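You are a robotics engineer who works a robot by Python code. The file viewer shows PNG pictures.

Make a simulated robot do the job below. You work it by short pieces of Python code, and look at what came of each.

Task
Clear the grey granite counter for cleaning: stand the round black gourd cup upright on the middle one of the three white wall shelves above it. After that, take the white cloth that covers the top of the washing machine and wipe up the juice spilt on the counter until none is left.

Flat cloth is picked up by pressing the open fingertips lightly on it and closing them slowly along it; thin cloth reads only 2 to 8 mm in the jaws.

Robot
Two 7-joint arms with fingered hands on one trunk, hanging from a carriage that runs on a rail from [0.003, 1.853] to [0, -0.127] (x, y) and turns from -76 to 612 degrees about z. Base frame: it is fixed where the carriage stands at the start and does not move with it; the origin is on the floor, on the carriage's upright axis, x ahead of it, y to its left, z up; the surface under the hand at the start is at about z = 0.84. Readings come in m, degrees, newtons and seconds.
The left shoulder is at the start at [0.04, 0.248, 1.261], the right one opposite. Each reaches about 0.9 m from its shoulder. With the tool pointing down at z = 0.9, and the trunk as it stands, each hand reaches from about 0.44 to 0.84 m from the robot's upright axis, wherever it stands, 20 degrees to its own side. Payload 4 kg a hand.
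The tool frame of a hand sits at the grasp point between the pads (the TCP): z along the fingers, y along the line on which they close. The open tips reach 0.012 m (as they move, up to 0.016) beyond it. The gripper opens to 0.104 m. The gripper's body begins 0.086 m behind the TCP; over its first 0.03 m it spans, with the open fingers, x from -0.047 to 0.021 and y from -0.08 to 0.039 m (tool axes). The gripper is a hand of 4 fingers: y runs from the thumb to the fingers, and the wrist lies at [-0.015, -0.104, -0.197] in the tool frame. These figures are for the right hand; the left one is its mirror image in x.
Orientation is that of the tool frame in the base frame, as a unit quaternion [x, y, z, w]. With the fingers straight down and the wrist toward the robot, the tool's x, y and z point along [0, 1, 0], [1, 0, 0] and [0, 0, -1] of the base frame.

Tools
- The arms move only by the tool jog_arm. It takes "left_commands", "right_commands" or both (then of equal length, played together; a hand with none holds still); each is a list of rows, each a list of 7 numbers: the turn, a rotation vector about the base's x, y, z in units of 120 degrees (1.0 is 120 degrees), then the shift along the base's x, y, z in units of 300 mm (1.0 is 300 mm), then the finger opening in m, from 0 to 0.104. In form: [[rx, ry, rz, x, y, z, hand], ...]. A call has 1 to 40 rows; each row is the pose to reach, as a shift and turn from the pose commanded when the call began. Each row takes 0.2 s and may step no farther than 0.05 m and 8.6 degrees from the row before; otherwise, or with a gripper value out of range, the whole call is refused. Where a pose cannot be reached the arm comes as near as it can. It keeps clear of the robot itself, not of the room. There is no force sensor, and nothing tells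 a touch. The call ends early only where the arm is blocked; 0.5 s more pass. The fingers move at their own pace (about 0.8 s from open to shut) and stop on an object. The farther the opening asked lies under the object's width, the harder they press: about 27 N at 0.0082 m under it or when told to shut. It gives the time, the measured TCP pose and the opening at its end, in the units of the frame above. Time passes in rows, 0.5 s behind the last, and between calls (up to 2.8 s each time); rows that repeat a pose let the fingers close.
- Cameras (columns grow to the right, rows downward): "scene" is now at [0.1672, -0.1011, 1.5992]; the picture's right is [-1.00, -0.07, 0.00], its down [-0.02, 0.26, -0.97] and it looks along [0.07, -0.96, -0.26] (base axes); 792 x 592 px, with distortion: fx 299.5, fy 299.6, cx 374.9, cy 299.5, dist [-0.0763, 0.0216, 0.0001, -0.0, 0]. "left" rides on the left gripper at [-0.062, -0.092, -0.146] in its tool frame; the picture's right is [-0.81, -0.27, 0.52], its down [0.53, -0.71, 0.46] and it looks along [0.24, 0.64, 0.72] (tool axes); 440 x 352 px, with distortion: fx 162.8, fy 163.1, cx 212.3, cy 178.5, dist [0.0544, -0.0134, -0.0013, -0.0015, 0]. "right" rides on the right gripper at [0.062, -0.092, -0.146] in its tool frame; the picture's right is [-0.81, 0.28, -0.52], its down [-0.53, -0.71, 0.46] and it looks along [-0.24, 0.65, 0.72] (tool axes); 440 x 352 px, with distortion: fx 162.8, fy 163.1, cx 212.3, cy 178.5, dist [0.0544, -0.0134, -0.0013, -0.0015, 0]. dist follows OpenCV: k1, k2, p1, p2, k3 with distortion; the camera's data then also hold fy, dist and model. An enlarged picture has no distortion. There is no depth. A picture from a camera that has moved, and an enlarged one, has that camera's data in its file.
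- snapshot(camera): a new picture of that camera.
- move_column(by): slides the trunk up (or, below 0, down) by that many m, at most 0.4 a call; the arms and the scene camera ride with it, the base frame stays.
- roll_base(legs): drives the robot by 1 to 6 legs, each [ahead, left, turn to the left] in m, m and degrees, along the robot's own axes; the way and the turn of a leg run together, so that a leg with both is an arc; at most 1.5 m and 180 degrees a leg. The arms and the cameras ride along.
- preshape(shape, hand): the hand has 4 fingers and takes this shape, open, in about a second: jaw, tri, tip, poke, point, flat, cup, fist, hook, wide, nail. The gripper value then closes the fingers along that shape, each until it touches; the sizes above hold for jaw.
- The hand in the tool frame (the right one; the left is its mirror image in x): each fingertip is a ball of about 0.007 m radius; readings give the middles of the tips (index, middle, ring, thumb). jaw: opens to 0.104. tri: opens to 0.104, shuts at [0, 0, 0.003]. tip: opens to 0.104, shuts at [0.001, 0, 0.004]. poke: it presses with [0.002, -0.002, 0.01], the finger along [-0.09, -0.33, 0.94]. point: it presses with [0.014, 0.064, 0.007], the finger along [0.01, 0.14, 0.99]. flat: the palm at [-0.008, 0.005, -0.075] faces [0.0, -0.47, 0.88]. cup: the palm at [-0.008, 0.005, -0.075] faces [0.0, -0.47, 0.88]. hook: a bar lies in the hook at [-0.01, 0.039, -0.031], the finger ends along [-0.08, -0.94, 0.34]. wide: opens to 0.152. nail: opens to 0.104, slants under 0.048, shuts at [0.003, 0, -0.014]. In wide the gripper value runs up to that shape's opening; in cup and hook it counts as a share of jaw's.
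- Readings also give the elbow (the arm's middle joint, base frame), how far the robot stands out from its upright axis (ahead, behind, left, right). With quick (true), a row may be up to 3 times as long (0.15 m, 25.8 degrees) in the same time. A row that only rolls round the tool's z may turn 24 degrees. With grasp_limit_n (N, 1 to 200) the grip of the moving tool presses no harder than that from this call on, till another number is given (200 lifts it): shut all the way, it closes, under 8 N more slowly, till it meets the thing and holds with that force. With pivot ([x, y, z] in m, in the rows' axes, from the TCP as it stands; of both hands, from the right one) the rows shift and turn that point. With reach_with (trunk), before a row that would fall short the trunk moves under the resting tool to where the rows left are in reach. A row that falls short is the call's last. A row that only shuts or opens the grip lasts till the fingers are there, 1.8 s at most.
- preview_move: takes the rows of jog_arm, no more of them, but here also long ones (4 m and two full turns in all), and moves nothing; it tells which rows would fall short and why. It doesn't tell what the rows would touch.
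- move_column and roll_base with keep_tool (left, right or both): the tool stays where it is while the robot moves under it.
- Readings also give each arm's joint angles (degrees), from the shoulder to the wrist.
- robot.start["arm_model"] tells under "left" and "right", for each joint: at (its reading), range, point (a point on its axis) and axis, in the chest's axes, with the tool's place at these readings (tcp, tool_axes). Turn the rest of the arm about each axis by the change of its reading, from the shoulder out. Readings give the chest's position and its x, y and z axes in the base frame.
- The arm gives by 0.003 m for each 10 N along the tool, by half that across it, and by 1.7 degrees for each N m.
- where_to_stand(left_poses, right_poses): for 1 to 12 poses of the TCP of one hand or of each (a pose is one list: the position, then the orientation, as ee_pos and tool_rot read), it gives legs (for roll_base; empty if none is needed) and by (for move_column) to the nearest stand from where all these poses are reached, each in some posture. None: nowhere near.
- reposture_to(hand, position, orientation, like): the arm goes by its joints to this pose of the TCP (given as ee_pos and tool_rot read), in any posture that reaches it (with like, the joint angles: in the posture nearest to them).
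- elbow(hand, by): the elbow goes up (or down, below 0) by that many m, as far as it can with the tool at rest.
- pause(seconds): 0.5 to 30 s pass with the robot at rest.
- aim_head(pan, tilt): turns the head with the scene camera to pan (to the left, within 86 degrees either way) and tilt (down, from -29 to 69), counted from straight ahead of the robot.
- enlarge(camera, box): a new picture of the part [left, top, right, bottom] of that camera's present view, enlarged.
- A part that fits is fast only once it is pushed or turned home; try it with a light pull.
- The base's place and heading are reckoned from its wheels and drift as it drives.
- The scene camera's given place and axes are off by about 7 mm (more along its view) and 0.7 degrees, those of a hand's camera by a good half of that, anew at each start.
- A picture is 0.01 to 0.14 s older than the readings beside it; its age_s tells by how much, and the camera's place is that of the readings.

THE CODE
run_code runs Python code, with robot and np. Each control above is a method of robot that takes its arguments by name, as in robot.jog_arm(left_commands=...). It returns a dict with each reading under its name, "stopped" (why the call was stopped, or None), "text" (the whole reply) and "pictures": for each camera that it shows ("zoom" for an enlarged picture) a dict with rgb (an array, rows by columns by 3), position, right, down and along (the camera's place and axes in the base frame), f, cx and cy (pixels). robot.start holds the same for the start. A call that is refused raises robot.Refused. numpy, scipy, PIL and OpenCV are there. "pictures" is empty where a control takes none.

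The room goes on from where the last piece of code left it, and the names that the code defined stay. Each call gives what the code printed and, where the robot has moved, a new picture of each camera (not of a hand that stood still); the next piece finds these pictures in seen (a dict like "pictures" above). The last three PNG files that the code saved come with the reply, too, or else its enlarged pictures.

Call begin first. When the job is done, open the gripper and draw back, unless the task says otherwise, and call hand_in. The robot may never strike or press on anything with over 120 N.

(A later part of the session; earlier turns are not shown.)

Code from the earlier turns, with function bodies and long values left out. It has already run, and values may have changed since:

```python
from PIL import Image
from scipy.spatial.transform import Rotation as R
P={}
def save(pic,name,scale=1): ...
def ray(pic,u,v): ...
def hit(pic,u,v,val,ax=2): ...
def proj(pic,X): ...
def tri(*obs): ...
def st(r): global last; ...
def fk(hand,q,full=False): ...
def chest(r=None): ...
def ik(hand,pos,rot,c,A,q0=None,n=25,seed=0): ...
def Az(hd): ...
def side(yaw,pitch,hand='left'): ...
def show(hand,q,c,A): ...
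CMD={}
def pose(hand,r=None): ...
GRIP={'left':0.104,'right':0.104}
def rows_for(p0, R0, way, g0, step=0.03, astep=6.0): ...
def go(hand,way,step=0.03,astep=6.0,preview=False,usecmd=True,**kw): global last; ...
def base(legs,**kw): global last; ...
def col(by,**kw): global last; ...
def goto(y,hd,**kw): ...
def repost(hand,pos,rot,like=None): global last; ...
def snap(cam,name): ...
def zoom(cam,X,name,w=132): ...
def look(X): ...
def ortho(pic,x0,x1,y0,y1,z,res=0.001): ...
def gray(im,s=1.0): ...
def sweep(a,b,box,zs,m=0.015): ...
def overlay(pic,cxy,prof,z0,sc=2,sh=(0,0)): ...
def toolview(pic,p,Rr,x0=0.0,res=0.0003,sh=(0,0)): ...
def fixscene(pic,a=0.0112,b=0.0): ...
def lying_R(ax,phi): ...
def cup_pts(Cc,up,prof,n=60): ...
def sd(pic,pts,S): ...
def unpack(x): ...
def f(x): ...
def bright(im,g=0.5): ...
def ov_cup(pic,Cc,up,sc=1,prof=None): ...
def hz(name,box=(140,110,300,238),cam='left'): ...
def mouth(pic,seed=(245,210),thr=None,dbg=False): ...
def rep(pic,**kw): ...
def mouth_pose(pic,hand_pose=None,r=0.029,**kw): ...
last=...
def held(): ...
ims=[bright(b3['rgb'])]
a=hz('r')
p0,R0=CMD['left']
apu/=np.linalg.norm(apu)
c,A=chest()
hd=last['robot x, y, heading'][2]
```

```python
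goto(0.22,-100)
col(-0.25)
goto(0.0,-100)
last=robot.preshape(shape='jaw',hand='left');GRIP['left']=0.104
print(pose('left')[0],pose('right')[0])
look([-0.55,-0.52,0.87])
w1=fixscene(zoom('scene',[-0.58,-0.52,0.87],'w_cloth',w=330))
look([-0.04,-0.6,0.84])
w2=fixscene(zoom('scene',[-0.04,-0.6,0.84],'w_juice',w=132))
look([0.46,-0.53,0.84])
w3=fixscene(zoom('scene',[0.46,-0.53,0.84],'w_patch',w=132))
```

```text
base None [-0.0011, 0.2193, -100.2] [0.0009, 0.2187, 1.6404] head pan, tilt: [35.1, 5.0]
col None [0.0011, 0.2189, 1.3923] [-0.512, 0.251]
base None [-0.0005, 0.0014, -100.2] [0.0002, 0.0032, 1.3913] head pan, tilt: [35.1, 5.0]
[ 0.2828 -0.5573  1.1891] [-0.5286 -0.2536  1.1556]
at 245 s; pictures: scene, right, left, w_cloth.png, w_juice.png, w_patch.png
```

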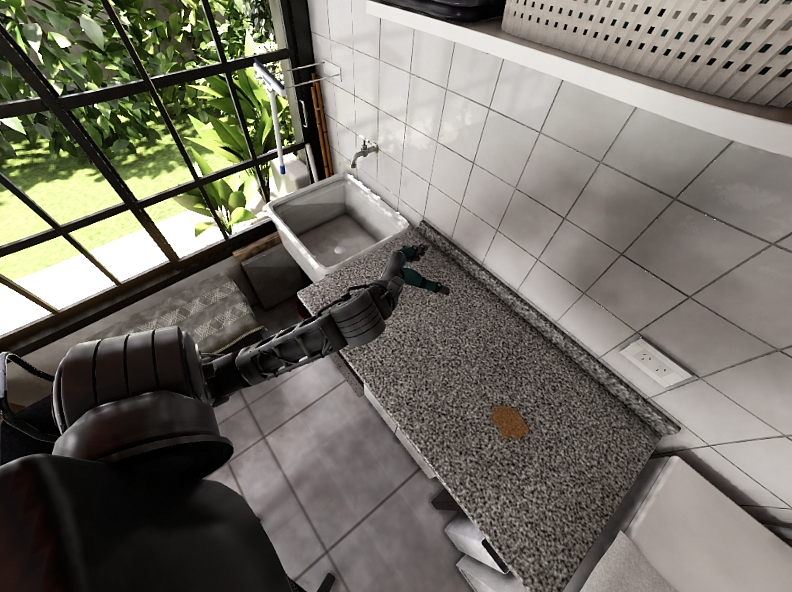

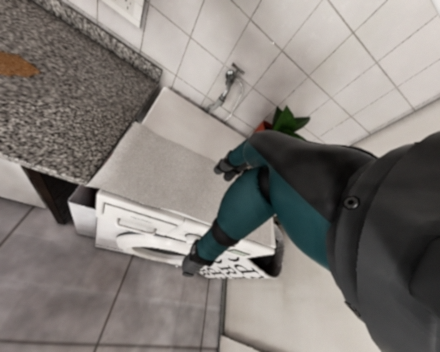

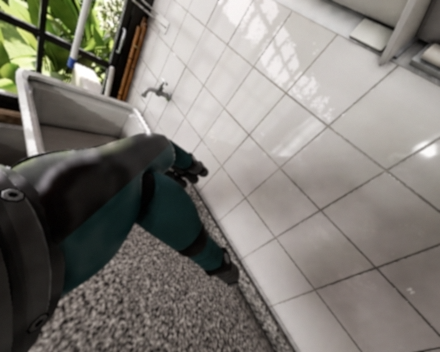

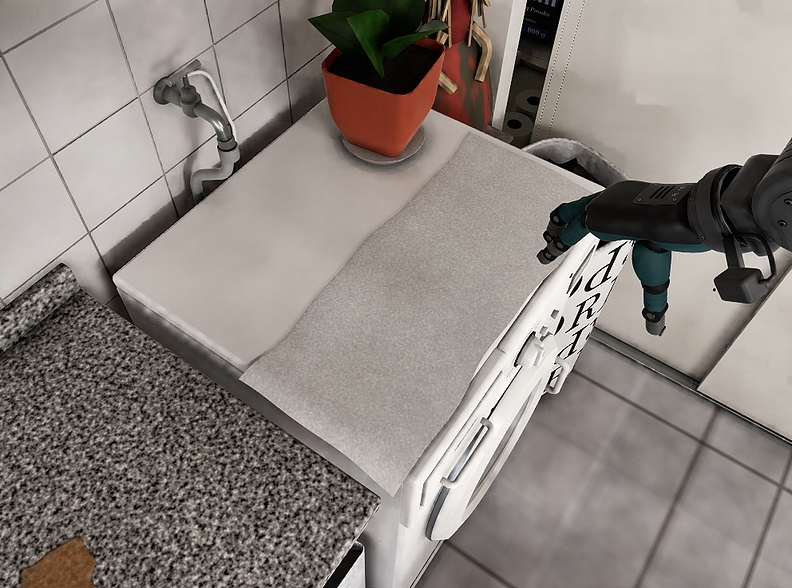

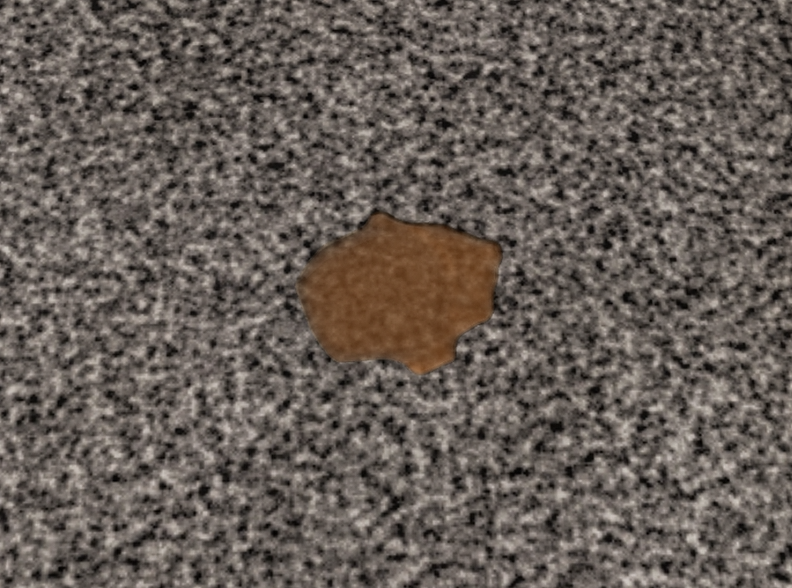

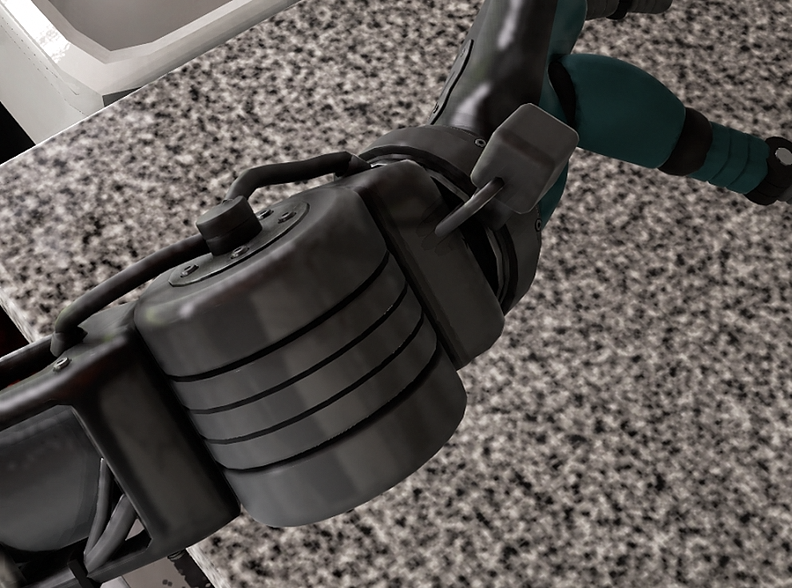

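```python
fc=fixscene(P['f_cloth']);P['w_right']=seen['right'];wr=seen['right']
print('BL',tri((w1,239,379),(fc,120,308)),tri((w1,239,379),(wr,134,122)))
print('FL',tri((w1,393,497),(fc,192,512)),tri((w1,393,497),(wr,86,186)))
print('BR',tri((w1,468,133),(fc,543,190)))
print('machine BL',tri((w1,114,277),(fc,68,150)),tri((w1,114,277),(wr,164,87)))
print('counter FR',tri((w1,381,500),(fc,181,509)),hit(w1,381,500,0.841))
J=np.array([hit(w2,u,v,0.842) for u,v in [(378,211),(440,222),(502,248),(492,320),(455,358),(422,374),(335,362),(299,290),(320,252)]]);print(J)
print('saucer',hit(w1,400,162,0.87),hit(w1,425,140,0.87))
Image.fromarray(np.hstack([ortho(w1,-1.05,-0.2,-0.95,-0.25,0.865,0.0012),ortho(fc,-1.05,-0.2,-0.95,-0.25,0.865,0.0012)])).save('o.png')
```

```text
BL (array([-0.3578, -0.6059,  0.8632]), [0.0004, 0.0004]) (array([-0.3562, -0.6032,  0.8685]), [0.0004, 0.0004])
FL (array([-0.346 , -0.3523,  0.853 ]), [0.0007, 0.0007]) (array([-0.3464, -0.3536,  0.8565]), [0.0019, 0.0019])
BR (array([-0.9535, -0.6065,  0.8625]), [0.0004, 0.0004])
machine BL (array([-0.3697, -0.8442,  0.8924]), [0.0008, 0.0008]) (array([-0.3774, -0.8626,  0.8705]), [0.0008, 0.0008])
counter FR (array([-0.3402, -0.3655,  0.8356]), [0.0004, 0.0004]) [-0.339  -0.3646  0.841 ]
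[[-0.0407 -0.6496  0.842 ]
 [-0.0723 -0.6423  0.842 ]
 [-0.1033 -0.6266  0.842 ]
 [-0.096  -0.5866  0.842 ]
 [-0.0766 -0.5665  0.842 ]
 [-0.06   -0.5584  0.842 ]
 [-0.0173 -0.566   0.842 ]
 [ 0.0002 -0.6057  0.842 ]
 [-0.0106 -0.6268  0.842 ]]
saucer [-0.8176 -0.659   0.87  ] [-0.8876 -0.6543  0.87  ]
at 245 s; pictures: o.png
```

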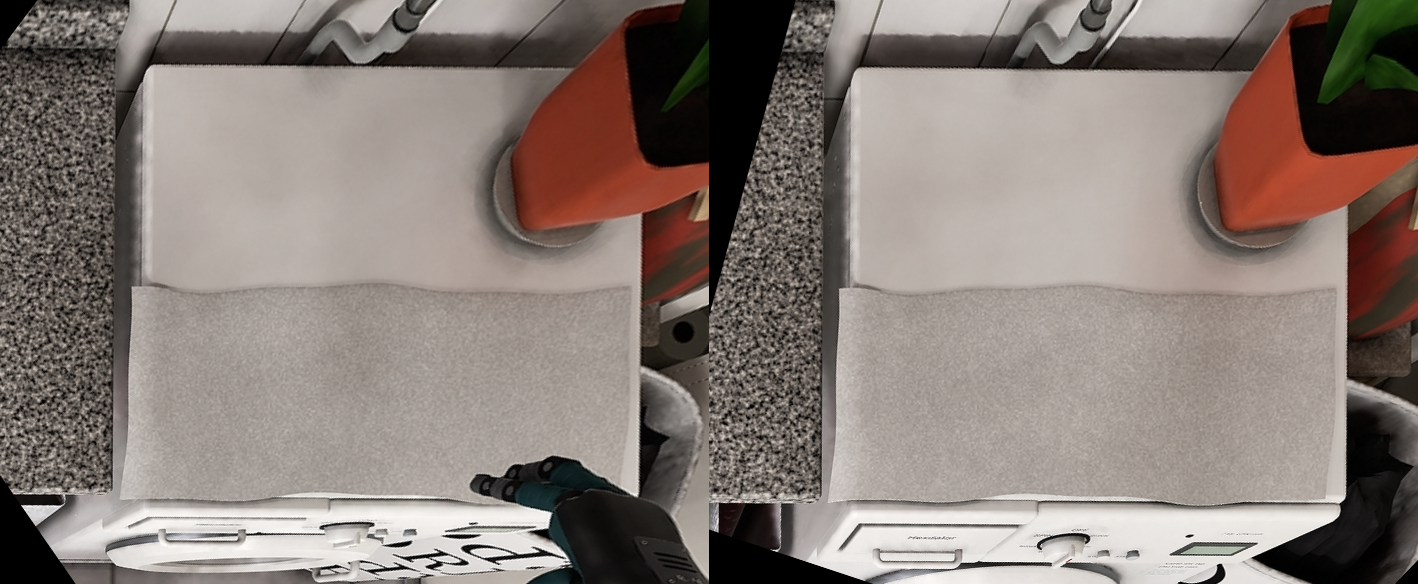

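```python
def down(yaw):
    y=np.array([np.cos(np.radians(yaw)),np.sin(np.radians(yaw)),0]);z=np.array([0,0,-1.]);return np.stack([np.cross(y,z),y,z],1)
goto(-0.02,-105)
col(-0.12)
Rd=down(-90)
c,A=chest()
for X in ([-0.5,-0.48,0.872],[-0.05,-0.6,0.85]):
    s=ik('right',X,Rd,c,A,q0=last['right_joint angles'],n=3);show('right',s[0],c,A)
print(go('right',[([-0.5,-0.48,0.98],Rd),([-0.5,-0.48,0.872],),([-0.5,-0.48,0.98],),([-0.05,-0.6,0.98],),([-0.05,-0.6,0.85],)],step=0.04,preview=True))
go('right',[([-0.46,-0.48,1.0],Rd,0.104)])
x1=zoom('right',[-0.42,-0.5,0.863],'x1',w=220)
go('right',[([-0.5,-0.48,0.90],Rd,0.104)])
x2=zoom('right',[-0.42,-0.5,0.863],'x2',w=220)
look([-0.5,-0.48,0.87])
x3=fixscene(zoom('scene',[-0.5,-0.48,0.87],'x3',w=160))
```

```text
base None [-0.0009, -0.0211, -105.1] [-0.0005, -0.0213, 1.3907] head pan, tilt: [63.0, 55.0]
col None [-0.0003, -0.0196, 1.2719] [-0.394, 0.369]
[-64. 139.  12.  94. -11.  -5. 137.] elbow [-0.513 -0.168  1.355] wrist [-0.515 -0.376  1.069]
[ 68.   5. -97.  73.  35. -58.  71.] elbow [-0.329 -0.283  1.146] wrist [-0.065 -0.496  1.047]
every row is in reach
right fingertips at the last pose, as now bent (base frame): [[-0.044, -0.658, 0.845], [-0.061, -0.659, 0.844], [-0.078, -0.659, 0.848], [-0.05, -0.541, 0.846]]
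right rows 9 pos [-0.4603 -0.4794  0.9983] err [-0.0003  0.0006 -0.0017] rot err [ 0.  -0.1  0.2] open 0.1037 q [-49.8, 122.9, 27.1, 107.4, 76.6, -25.9, 40.6] elbow [-0.5491, -0.0794, 1.3708] chest z 1.2717
right rows 4 pos [-0.5002 -0.4796  0.8984] err [-0.0002  0.0004 -0.0016] rot err [ 0.  -0.1  0.1] open 0.1037 q [-64.7, 127.1, 24.9, 96.2, 64.3, -12.0, 50.5] elbow [-0.5434, -0.1177, 1.3362] chest z 1.2736
at 255 s; pictures: scene, right, left, x1.png, x2.png, x3.png
```

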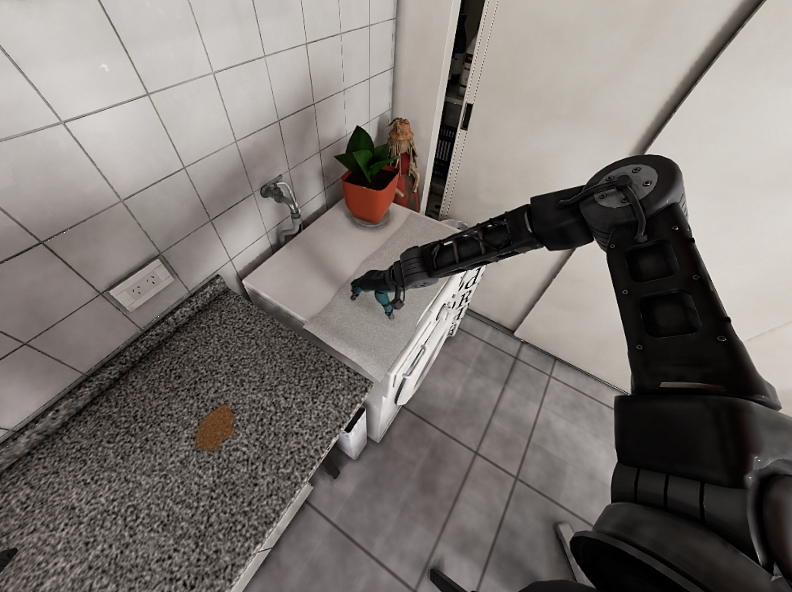

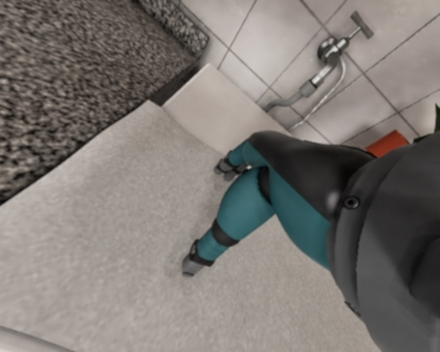

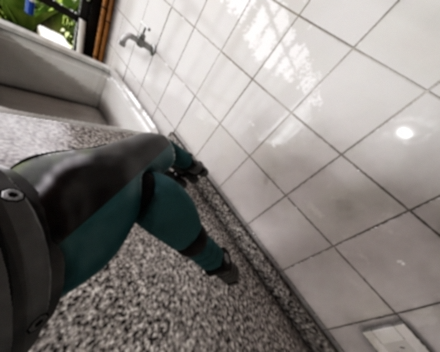

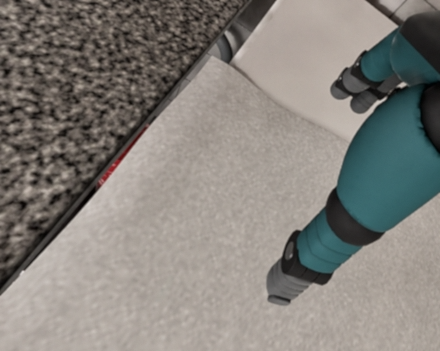

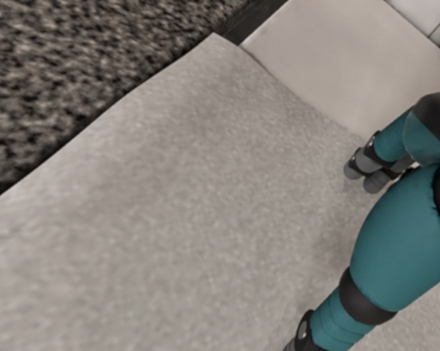

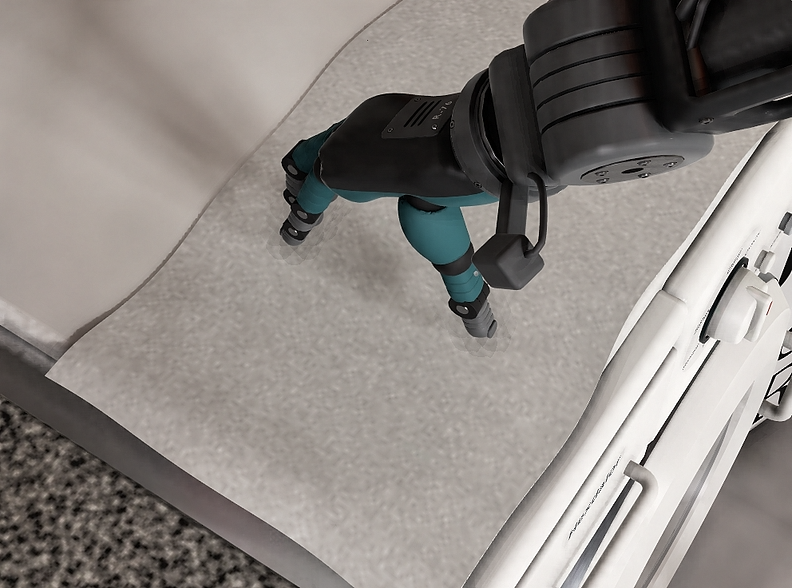

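```python
print(tri((x1,213,56),(x2,215,32)),tri((x1,213,56),(x2,215,32),(x3,46,376)))
p,Rr=pose('right');print(proj(x3,np.array(last['right_fingertips'])@Rr.T+p))
sweep(x1,x2,(-0.47,-0.41,-0.53,-0.46),np.arange(0.855,0.885,0.004))
print()
sweep(x2,x3,(-0.47,-0.41,-0.53,-0.46),np.arange(0.855,0.885,0.004))
go('right',[([-0.5,-0.48,0.93],)])
last=robot.elbow(hand='right',by=-0.22);CMD.pop('right',None);st(last)
```

```text
(array([-0.357 , -0.6086,  0.8661]), [0.0, 0.0]) (array([-0.3576, -0.6047,  0.8688]), [0.0014, 0.0008, 0.0019])
[[288.5817 231.8123]
 [304.4729 210.9176]
 [322.4593 187.1956]
 [474.4768 318.547 ]]
0.855 0.89 [-1 -2]
0.859 0.95 [-1 -1]
0.863 0.96 [0 0]
0.867 0.96 [0 1]
0.871 0.95 [1 2]
0.875 0.9 [1 3]
0.879 0.88 [2 4]
0.883 0.8 [2 5]

0.855 0.74 [7 5]
0.859 0.82 [5 5]
0.863 0.91 [4 4]
0.867 0.95 [2 3]
0.871 0.92 [0 2]
0.875 0.85 [-2  1]
0.879 0.74 [-4  0]
0.883 0.6 [-6 -1]
right rows 1 pos [-0.5    -0.4782  0.9273] err [ 0.      0.0018 -0.0027] rot err [ 0.  -0.1  0.1] open 0.1037 q [-57.1, 129.2, 18.9, 98.6, 72.8, -11.2, 45.5] elbow [-0.5408, -0.1146, 1.3645] chest z 1.2735
stopped : None
t : 256.3
left_ee_pos : [0.2347, -0.6015, 1.0694]
left_tool_rot : [0.692, 0.439, -0.485, 0.306]
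left_opening : 0.104
left_joint angles : [-17.9, 24.4, 6.1, 138.2, -21.4, -61.6, 122.5]
left_elbow : [0.3774, -0.1024, 0.9812]
right_ee_pos : [-0.4994, -0.4793, 0.9284]
right_tool_rot : [1.0, 0.001, 0.001, 0.0]
right_opening : 0.1037
right_joint angles : [-65.9, 119.1, 35.6, 98.8, 73.7, -21.7, 34.4]
right_elbow : [-0.5614, -0.0862, 1.3189]
robot x, y, heading : [-0.0009, -0.0211, -105.1]
chest position : [-0.0003, -0.0201, 1.27]
trunk travel left (down, up) : [-0.394, 0.369]
stands out : [0.654, 0.094, 0.462, 0.602]
at 256 s; pictures: scene, right
```

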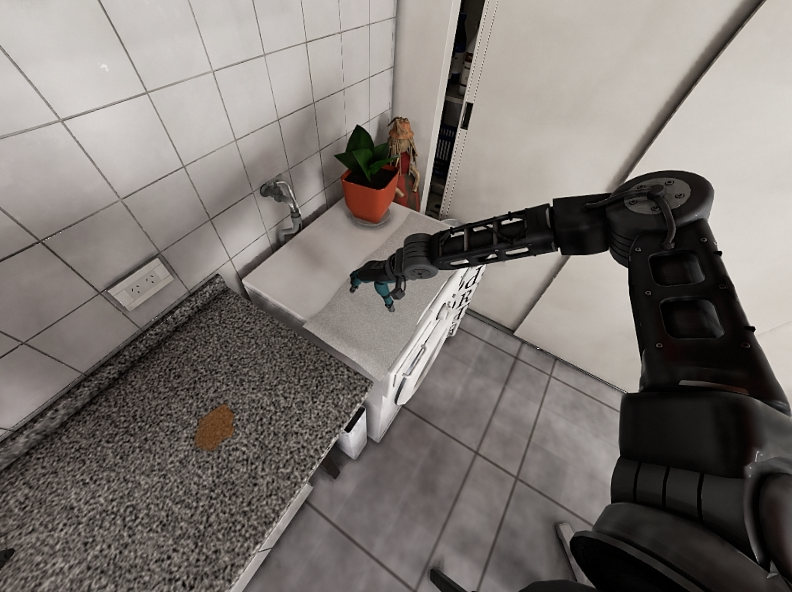

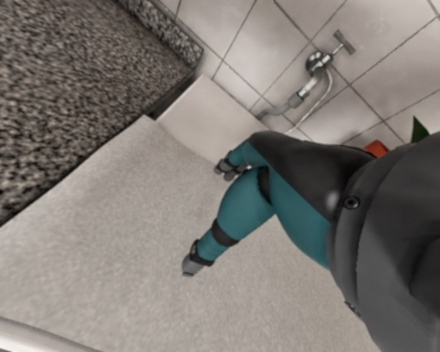

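```python
go('right',[([-0.48,-0.46,1.06],Rd)])
c,A=chest()
s=ik('right',[-0.48,-0.48,1.04],Rd,c,A,q0=[20,40,-10,100,0,-90,0],n=4);show('right',s[0],c,A)
repost('right',[-0.48,-0.48,1.04],Rd,s[0])
go('right',[([-0.5,-0.48,0.90],Rd)])
```

```text
right rows 5 pos [-0.4804 -0.4596  1.0613] err [-0.0004  0.0004  0.0013] rot err [ 0.  -0.1  0.1] open 0.1037 q [-39.4, 114.1, 27.6, 110.2, 86.6, -35.9, 26.5] elbow [-0.5623, -0.0235, 1.3642] chest z 1.27
[ 26.  27.   3. 106.  36. -95.  -7.] elbow [-0.433 -0.102  1.023] wrist [-0.495 -0.376  1.237]
right None [-0.4798, -0.4797, 1.0401] [26.8, 43.6, -8.8, 106.2, 49.2, -84.4, 4.3] [-0.4974, -0.0626, 1.0735] [-0.0008, -0.0205, 1.2689]
right rows 5 pos [-0.5012 -0.4797  0.9   ] err [-0.0012  0.0003  0.    ] rot err [-0.   0.1 -0.5] open 0.1037 q [15.5, 40.7, -10.2, 96.2, 45.0, -66.5, -3.0] elbow [-0.4753, -0.0315, 1.0395] chest z 1.2689
at 263 s; pictures: scene, right
```

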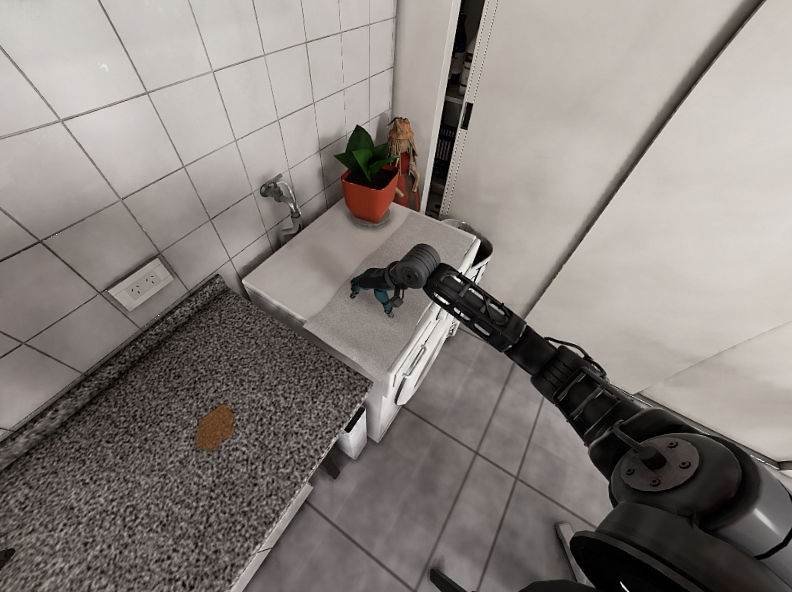

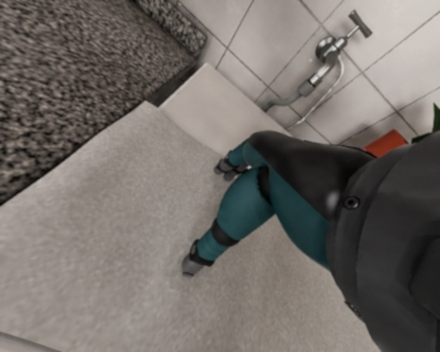

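```python
for zc in (0.884,0.880,0.877,0.874,0.871,0.868):
    go('right',[([-0.5,-0.48,zc],Rd,None,2)])
    print('   ',last['right_fingertips'])
    if last['right_ee_pos'][2]-zc>0.002: break
x3=fixscene(zoom('scene',[-0.5,-0.48,0.87],'x3',w=132))
```

```text
right rows 2 pos [-0.5005 -0.4793  0.8852] err [-0.0005  0.0007  0.0012] rot err [-0.1  0.1 -0.5] open 0.1037 q [14.6, 40.0, -10.6, 95.0, 44.4, -64.5, -3.6] elbow [-0.4703, -0.0281, 1.0334] chest z 1.2689
    [[0.0064, 0.0584, 0.0036], [-0.0108, 0.0597, 0.0038], [-0.0285, 0.0595, 0.0005], [0.0001, -0.0597, 0.0016]]
right rows 2 pos [-0.4998 -0.4811  0.8805] err [ 0.0002 -0.0011  0.0005] rot err [-0.   0.1 -0.5] open 0.1037 q [14.5, 39.9, -10.8, 94.6, 44.3, -64.1, -3.8] elbow [-0.4706, -0.0316, 1.036] chest z 1.2689
    [[0.0064, 0.0584, 0.0036], [-0.0108, 0.0597, 0.0038], [-0.0285, 0.0595, 0.0005], [0.0001, -0.0597, 0.0016]]
right rows 2 pos [-0.5011 -0.4809  0.877 ] err [-0.0011 -0.0009  0.    ] rot err [-0.1  0.1 -0.5] open 0.1037 q [14.4, 39.7, -10.9, 94.3, 44.2, -63.6, -4.0] elbow [-0.4693, -0.0257, 1.0319] chest z 1.269
    [[0.0064, 0.0584, 0.0036], [-0.0108, 0.0597, 0.0038], [-0.0285, 0.0595, 0.0005], [0.0001, -0.0597, 0.0016]]
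right rows 2 pos [-0.4992 -0.4807  0.8764] err [ 0.0008 -0.0007  0.0024] rot err [-0.5  0.1 -0.5] open 0.1033 q [14.0, 39.7, -10.8, 94.4, 44.0, -62.9, -4.0] elbow [-0.4698, -0.0265, 1.0313] chest z 1.269
    [[0.0064, 0.0584, 0.0036], [-0.0108, 0.0597, 0.0038], [-0.0285, 0.0595, 0.0005], [0.0001, -0.0597, 0.0016]]
at 265 s; pictures: scene, right, x3.png
```

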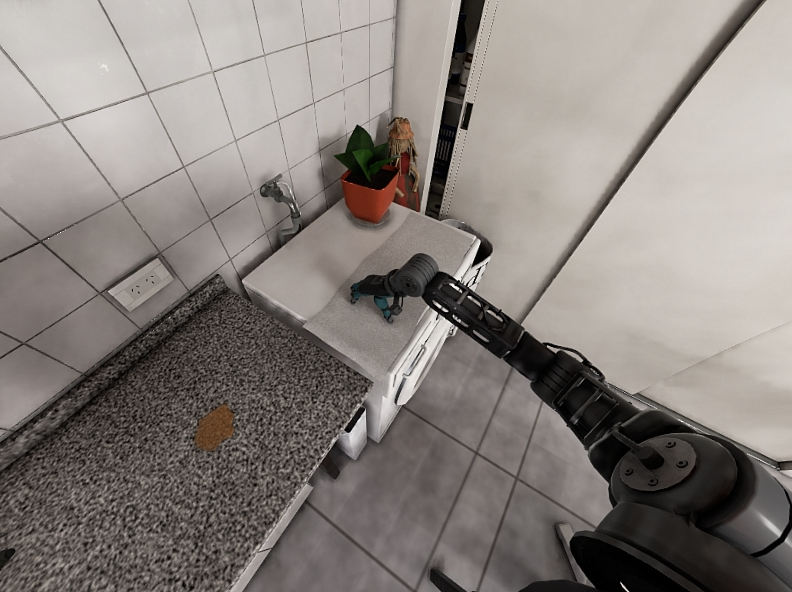

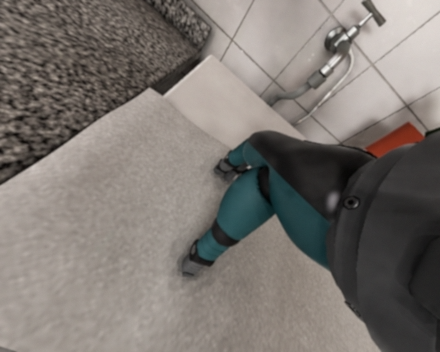

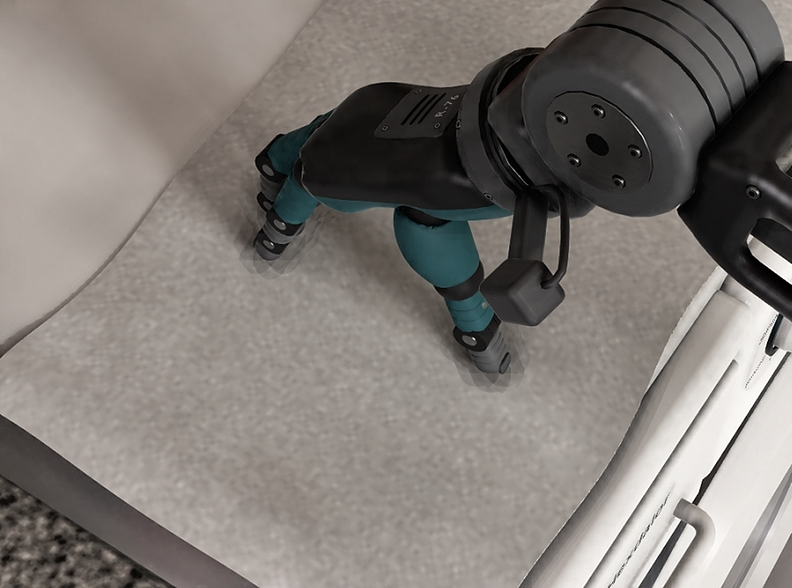

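```python
Rd1=R.from_euler('x',-0.6,degrees=True).as_matrix()@Rd
go('right',[([-0.5,-0.48,0.874],Rd1,None,2),([-0.5,-0.48,0.876],None,0.06,8),([-0.5,-0.48,0.876],None,0.0,12),(None,None,0.0,4)],grasp_limit_n=200)
print(last['right_fingertips'])
x3=fixscene(zoom('scene',[-0.5,-0.48,0.87],'x3',w=132))
```

```text
right rows 26 pos [-0.501  -0.4825  0.8775] err [-0.001  -0.0025  0.0015] rot err [-0.1  0.1 -0.3] open 0.007 q [13.8, 39.7, -10.6, 94.9, 43.9, -63.0, -3.8] elbow [-0.469, -0.0235, 1.0327] chest z 1.2689
[[0.0046, 0.0129, 0.0031], [-0.0125, 0.0107, 0.0019], [-0.0281, 0.0074, 0.0001], [-0.0004, 0.0017, -0.0012]]
at 274 s; pictures: scene, right, x3.png
```

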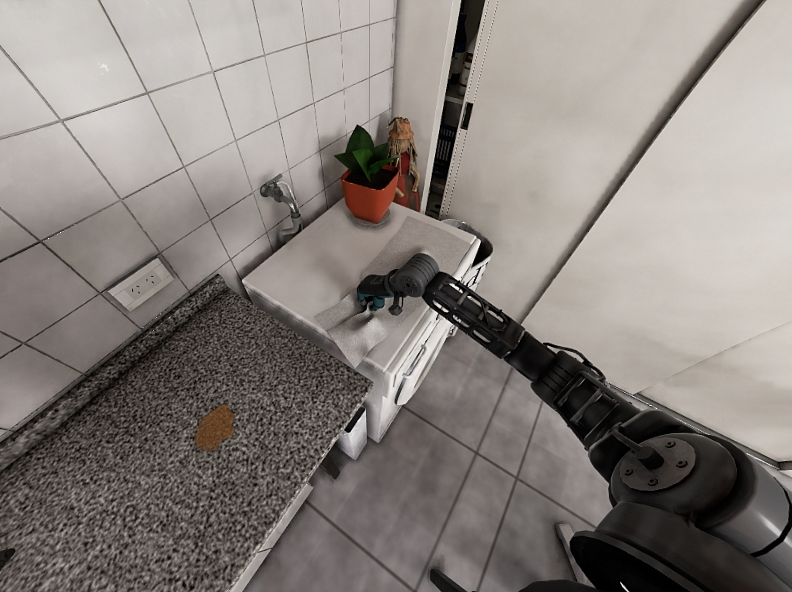

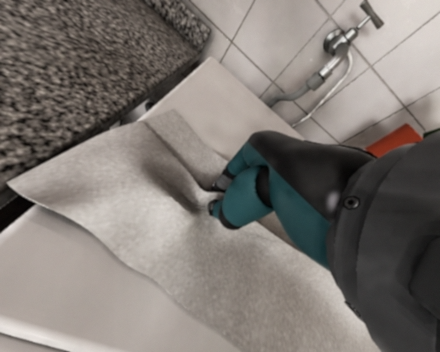

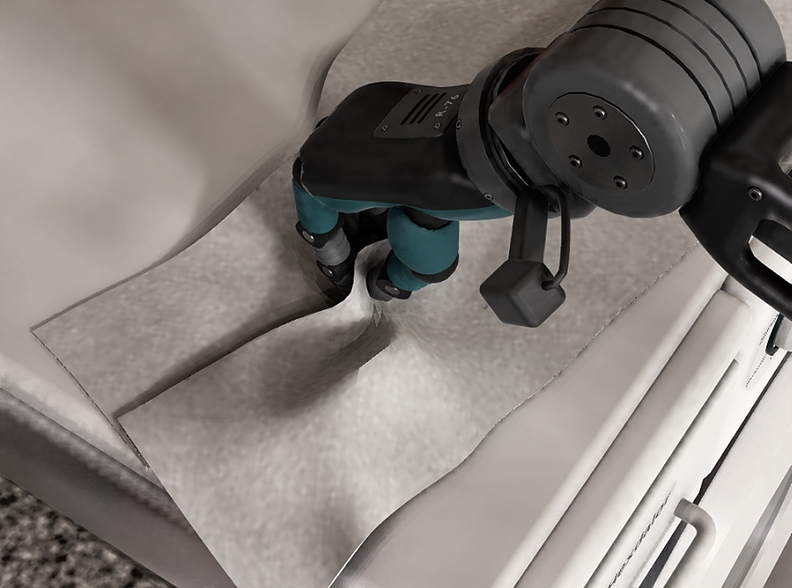

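```python
go('right',[([-0.5,-0.48,0.90],Rd,None,3),([-0.48,-0.48,1.0],)],step=0.02)
print(last['right_fingertips'])
x3=fixscene(zoom('scene',[-0.5,-0.48,0.93],'x3',w=220))
```

```text
right rows 9 pos [-0.479  -0.4799  0.9995] err [ 0.001   0.0001 -0.0005] rot err [-0.   0.1 -0.5] open 0.0068 q [22.3, 42.3, -8.8, 105.2, 46.6, -79.9, 3.5] elbow [-0.4873, -0.0527, 1.0607] chest z 1.2692
[[0.0019, 0.0122, 0.0037], [-0.0113, 0.0119, 0.0024], [-0.0281, 0.0074, 0.0001], [-0.0019, 0.0026, -0.0017]]
at 277 s; pictures: scene, right, x3.png
```

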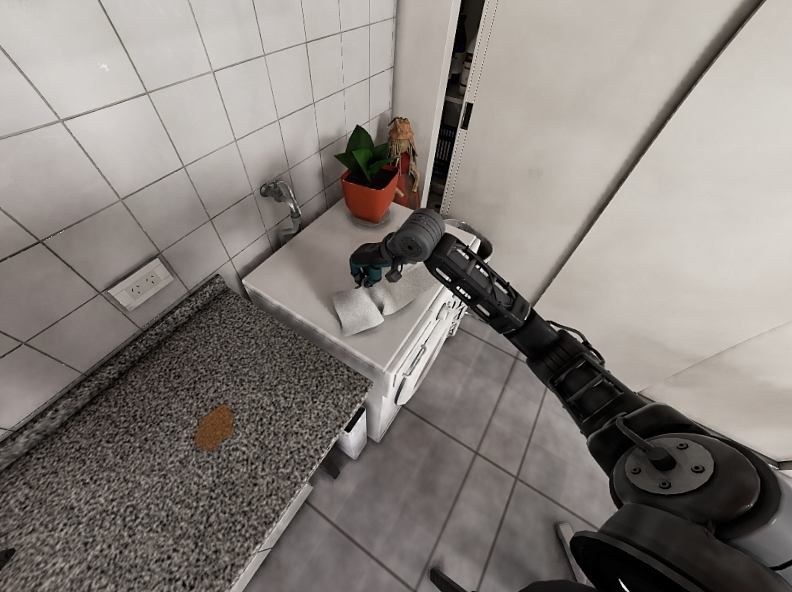

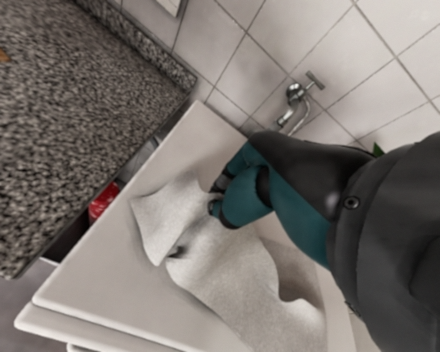

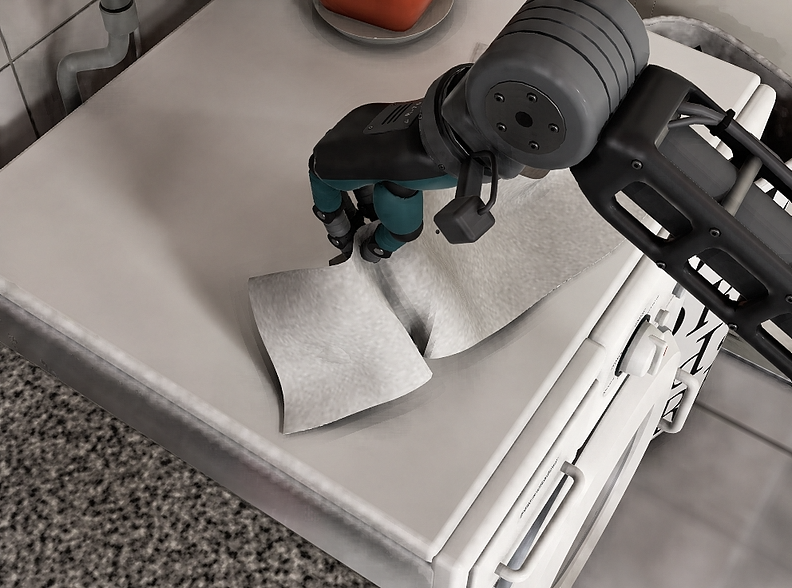

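```python
goto(-0.02,-85,keep_tool='right')
print(pose('right')[0],last['right_opening'])
go('right',[([-0.3,-0.49,1.04],Rd),([-0.17,-0.58,1.03],)],step=0.025)
look([-0.15,-0.58,0.86])
print(last['right_fingertips'])
x3=fixscene(zoom('scene',[-0.25,-0.58,0.88],'x3',w=300))
```

```text
base None [-0.0011, -0.0212, -85.5] [-0.0006, -0.0205, 1.2692] head pan, tilt: [-41.1, 53.0]
[-0.4819 -0.4783  1.    ] 0.0068
right rows 15 pos [-0.1714 -0.5807  1.0304] err [-0.0014 -0.0007  0.0004] rot err [ 0.1  0.  -0.3] open 0.0068 q [30.7, 32.7, -25.7, 117.5, 23.8, -97.2, 38.7] elbow [-0.3931, -0.2567, 1.0457] chest z 1.2692
[[0.0019, 0.0122, 0.0037], [-0.0113, 0.0119, 0.0024], [-0.0281, 0.0074, 0.0001], [-0.0019, 0.0026, -0.0017]]
at 286 s; pictures: scene, right, left, x3.png
```

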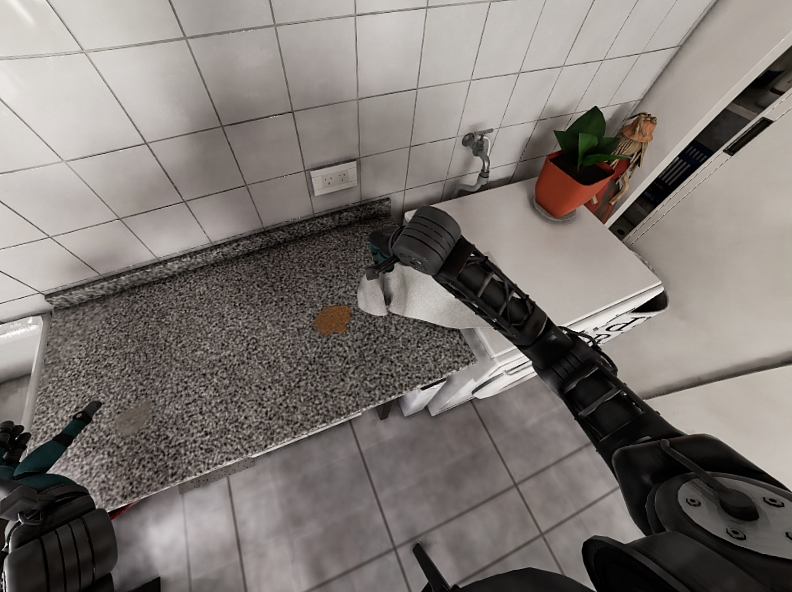

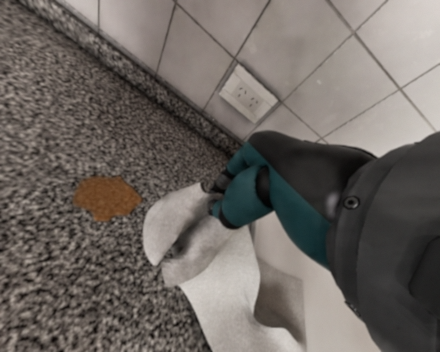

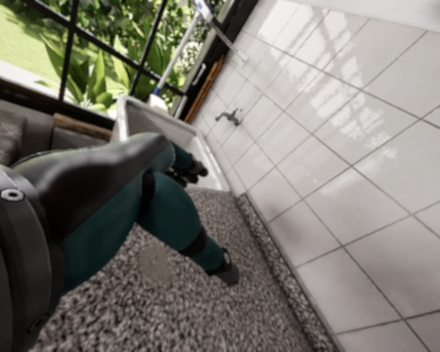

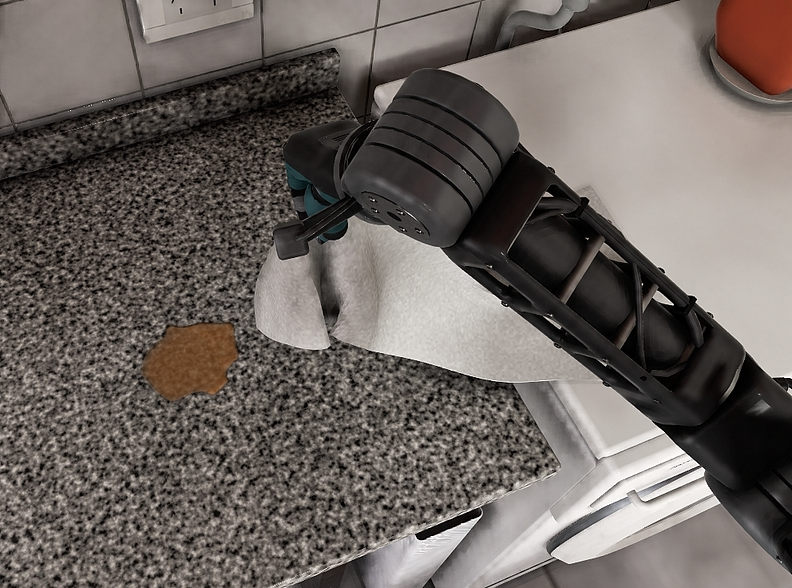

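```python
go('right',[([-0.13,-0.605,0.99],Rd),([-0.15,-0.605,0.88],)],step=0.015)
for zc in (0.868,0.862,0.858,0.855,0.852,0.849):
    go('right',[([-0.15,-0.605,zc],Rd,None,2)])
    if last['right_ee_pos'][2]-zc>0.0022: break
print(last['right_fingertips'])
x3=fixscene(zoom('scene',[-0.15,-0.58,0.85],'x3',w=220))
```

```text
right rows 13 pos [-0.1497 -0.6055  0.8798] err [ 0.0003 -0.0005 -0.0002] rot err [ 0.  -0.1 -0.2] open 0.0068 q [23.3, 29.8, -33.9, 102.6, 14.0, -76.2, 41.5] elbow [-0.3806, -0.2308, 1.0132] chest z 1.2686
right rows 2 pos [-0.1496 -0.6051  0.8673] err [ 0.0004 -0.0001 -0.0007] rot err [ 0.  -0.1 -0.2] open 0.0068 q [22.6, 29.6, -34.2, 101.4, 13.3, -74.6, 41.6] elbow [-0.3801, -0.2288, 1.0101] chest z 1.2687
right rows 2 pos [-0.151  -0.6062  0.8621] err [-0.001  -0.0012  0.0001] rot err [ 0.  -0.1 -0.2] open 0.0068 q [22.3, 29.4, -34.4, 100.8, 12.9, -73.9, 41.8] elbow [-0.3779, -0.2248, 1.013] chest z 1.2686
right rows 2 pos [-0.1507 -0.6061  0.8571] err [-0.0007 -0.0011 -0.0009] rot err [ 0.  -0.1 -0.2] open 0.0068 q [22.1, 29.4, -34.4, 100.5, 12.7, -73.3, 41.8] elbow [-0.3792, -0.2238, 1.0111] chest z 1.2687
right rows 2 pos [-0.1503 -0.6053  0.8554] err [-0.0003 -0.0003  0.0004] rot err [ 0.  -0.1 -0.2] open 0.0068 q [21.9, 29.3, -34.5, 100.2, 12.5, -72.9, 41.9] elbow [-0.3763, -0.2247, 1.009] chest z 1.2687
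right rows 2 pos [-0.1506 -0.6061  0.8542] err [-0.0006 -0.0011  0.0022] rot err [ 0.   0.  -0.2] open 0.0068 q [21.8, 29.2, -34.5, 100.1, 12.4, -72.7, 41.9] elbow [-0.3766, -0.2216, 1.01] chest z 1.2687
right rows 2 pos [-0.1503 -0.6071  0.8532] err [-0.0003 -0.0021  0.0042] rot err [-0.1 -0.1 -0.2] open 0.0069 q [21.8, 29.2, -34.5, 99.9, 12.3, -72.4, 41.9] elbow [-0.3766, -0.2216, 1.01] chest z 1.2687
[[0.0019, 0.0122, 0.0037], [-0.0113, 0.0119, 0.0024], [-0.0276, 0.0086, 0.0009], [-0.0022, 0.0026, -0.0019]]
at 294 s; pictures: scene, right, x3.png
```

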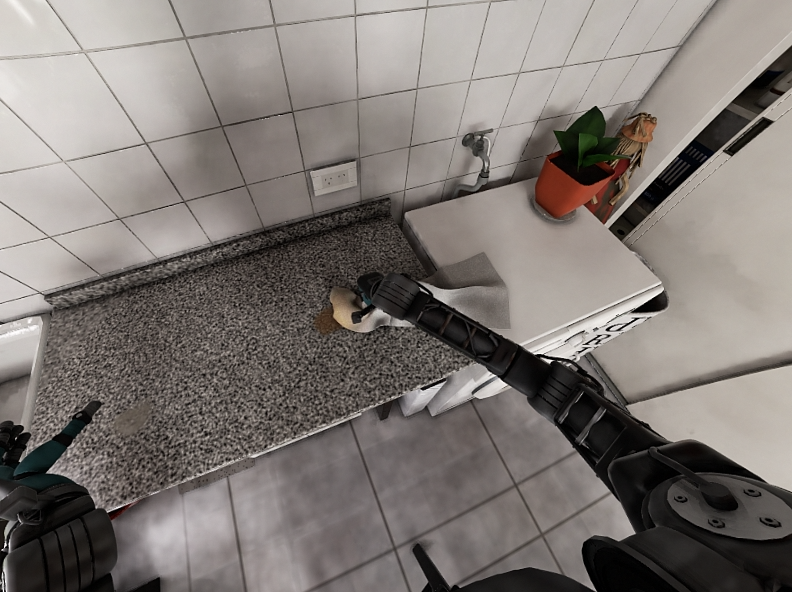

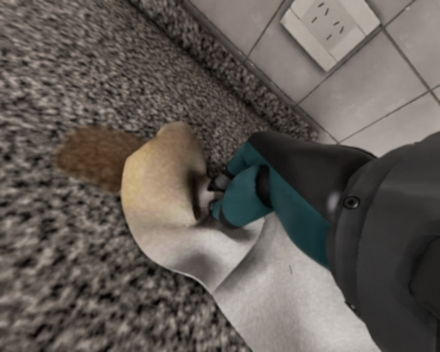

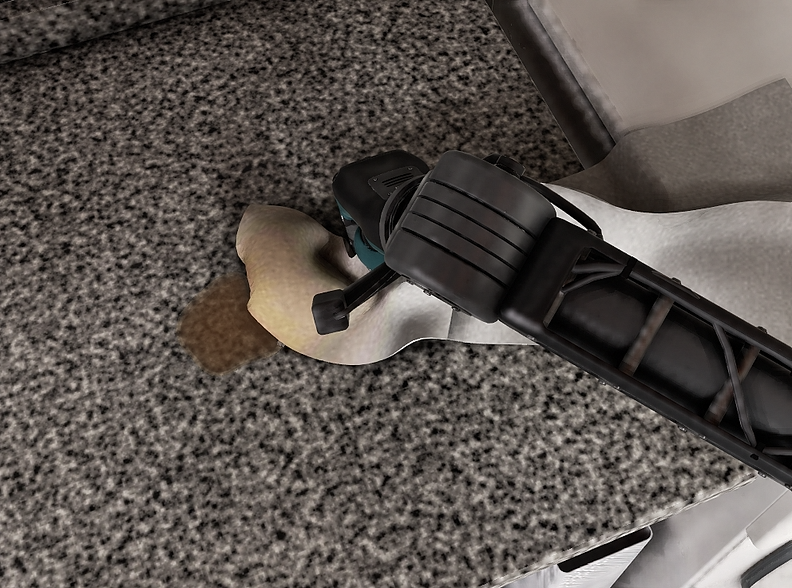

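```python
zw=0.852
go('right',[([-0.15,-0.605,zw],Rd),([-0.11,-0.64,zw],),([-0.085,-0.57,zw],),([-0.06,-0.645,zw],),([-0.035,-0.565,zw],),([-0.01,-0.635,zw],),([0.02,-0.605,zw],)],step=0.0125)
print(last['right_fingertips'])
x3=fixscene(zoom('scene',[-0.05,-0.58,0.85],'x3',w=220))
```

```text
right rows 36 pos [ 0.0176 -0.6077  0.8547] err [-0.0024 -0.0027  0.0027] rot err [-0.1 -0.  -0.2] open 0.0069 q [30.7, 7.7, -45.1, 85.6, -1.0, -77.8, 49.6] elbow [-0.2493, -0.2639, 1.0057] chest z 1.2714
[[0.0019, 0.0122, 0.0037], [-0.0113, 0.0119, 0.0024], [-0.0276, 0.0086, 0.0009], [-0.0021, 0.0023, -0.0009]]
at 302 s; pictures: scene, right, x3.png
```

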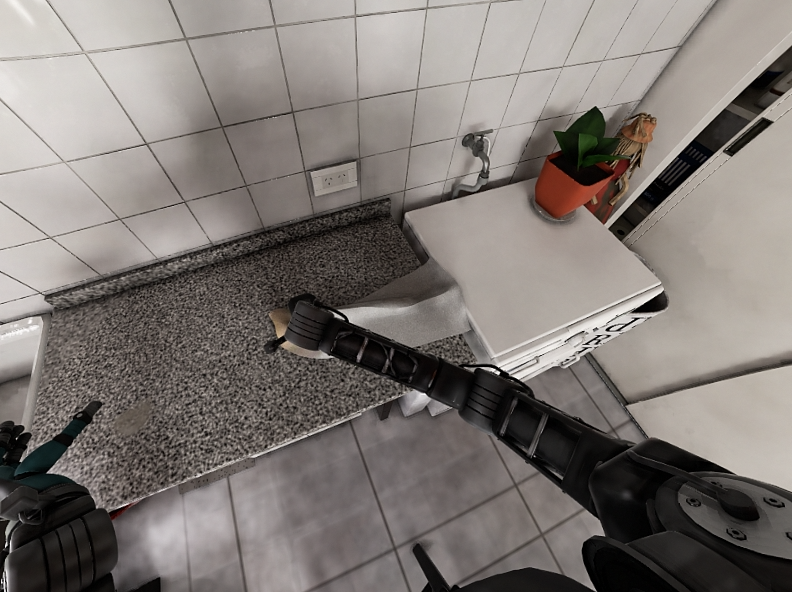

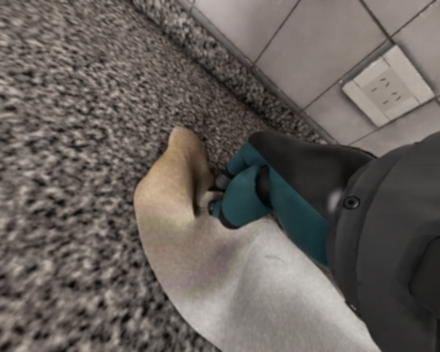

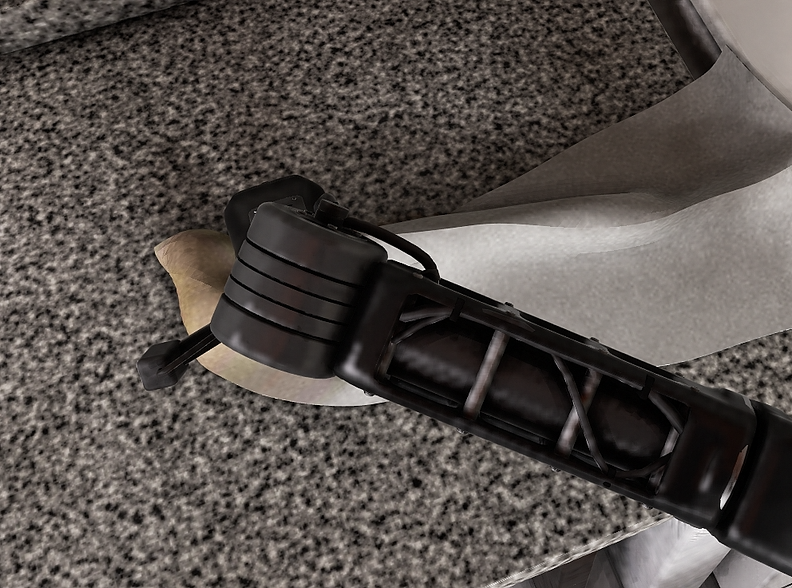

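```python
go('right',[([0.02,-0.605,0.88],Rd,None,2),([-0.1,-0.59,1.06],),([-0.27,-0.56,1.1],)],step=0.025)
look([-0.03,-0.6,0.84])
y1=fixscene(zoom('scene',[-0.03,-0.6,0.84],'y1',w=160))
```

```text
right rows 19 pos [-0.2694 -0.5598  1.1005] err [0.0006 0.0002 0.0005] rot err [ 0.  -0.1 -0.1] open 0.0068 q [28.2, 40.9, -7.8, 122.5, 36.9, -102.9, 29.9] elbow [-0.443, -0.2412, 1.0673] chest z 1.2714
at 307 s; pictures: scene, right, y1.png
```

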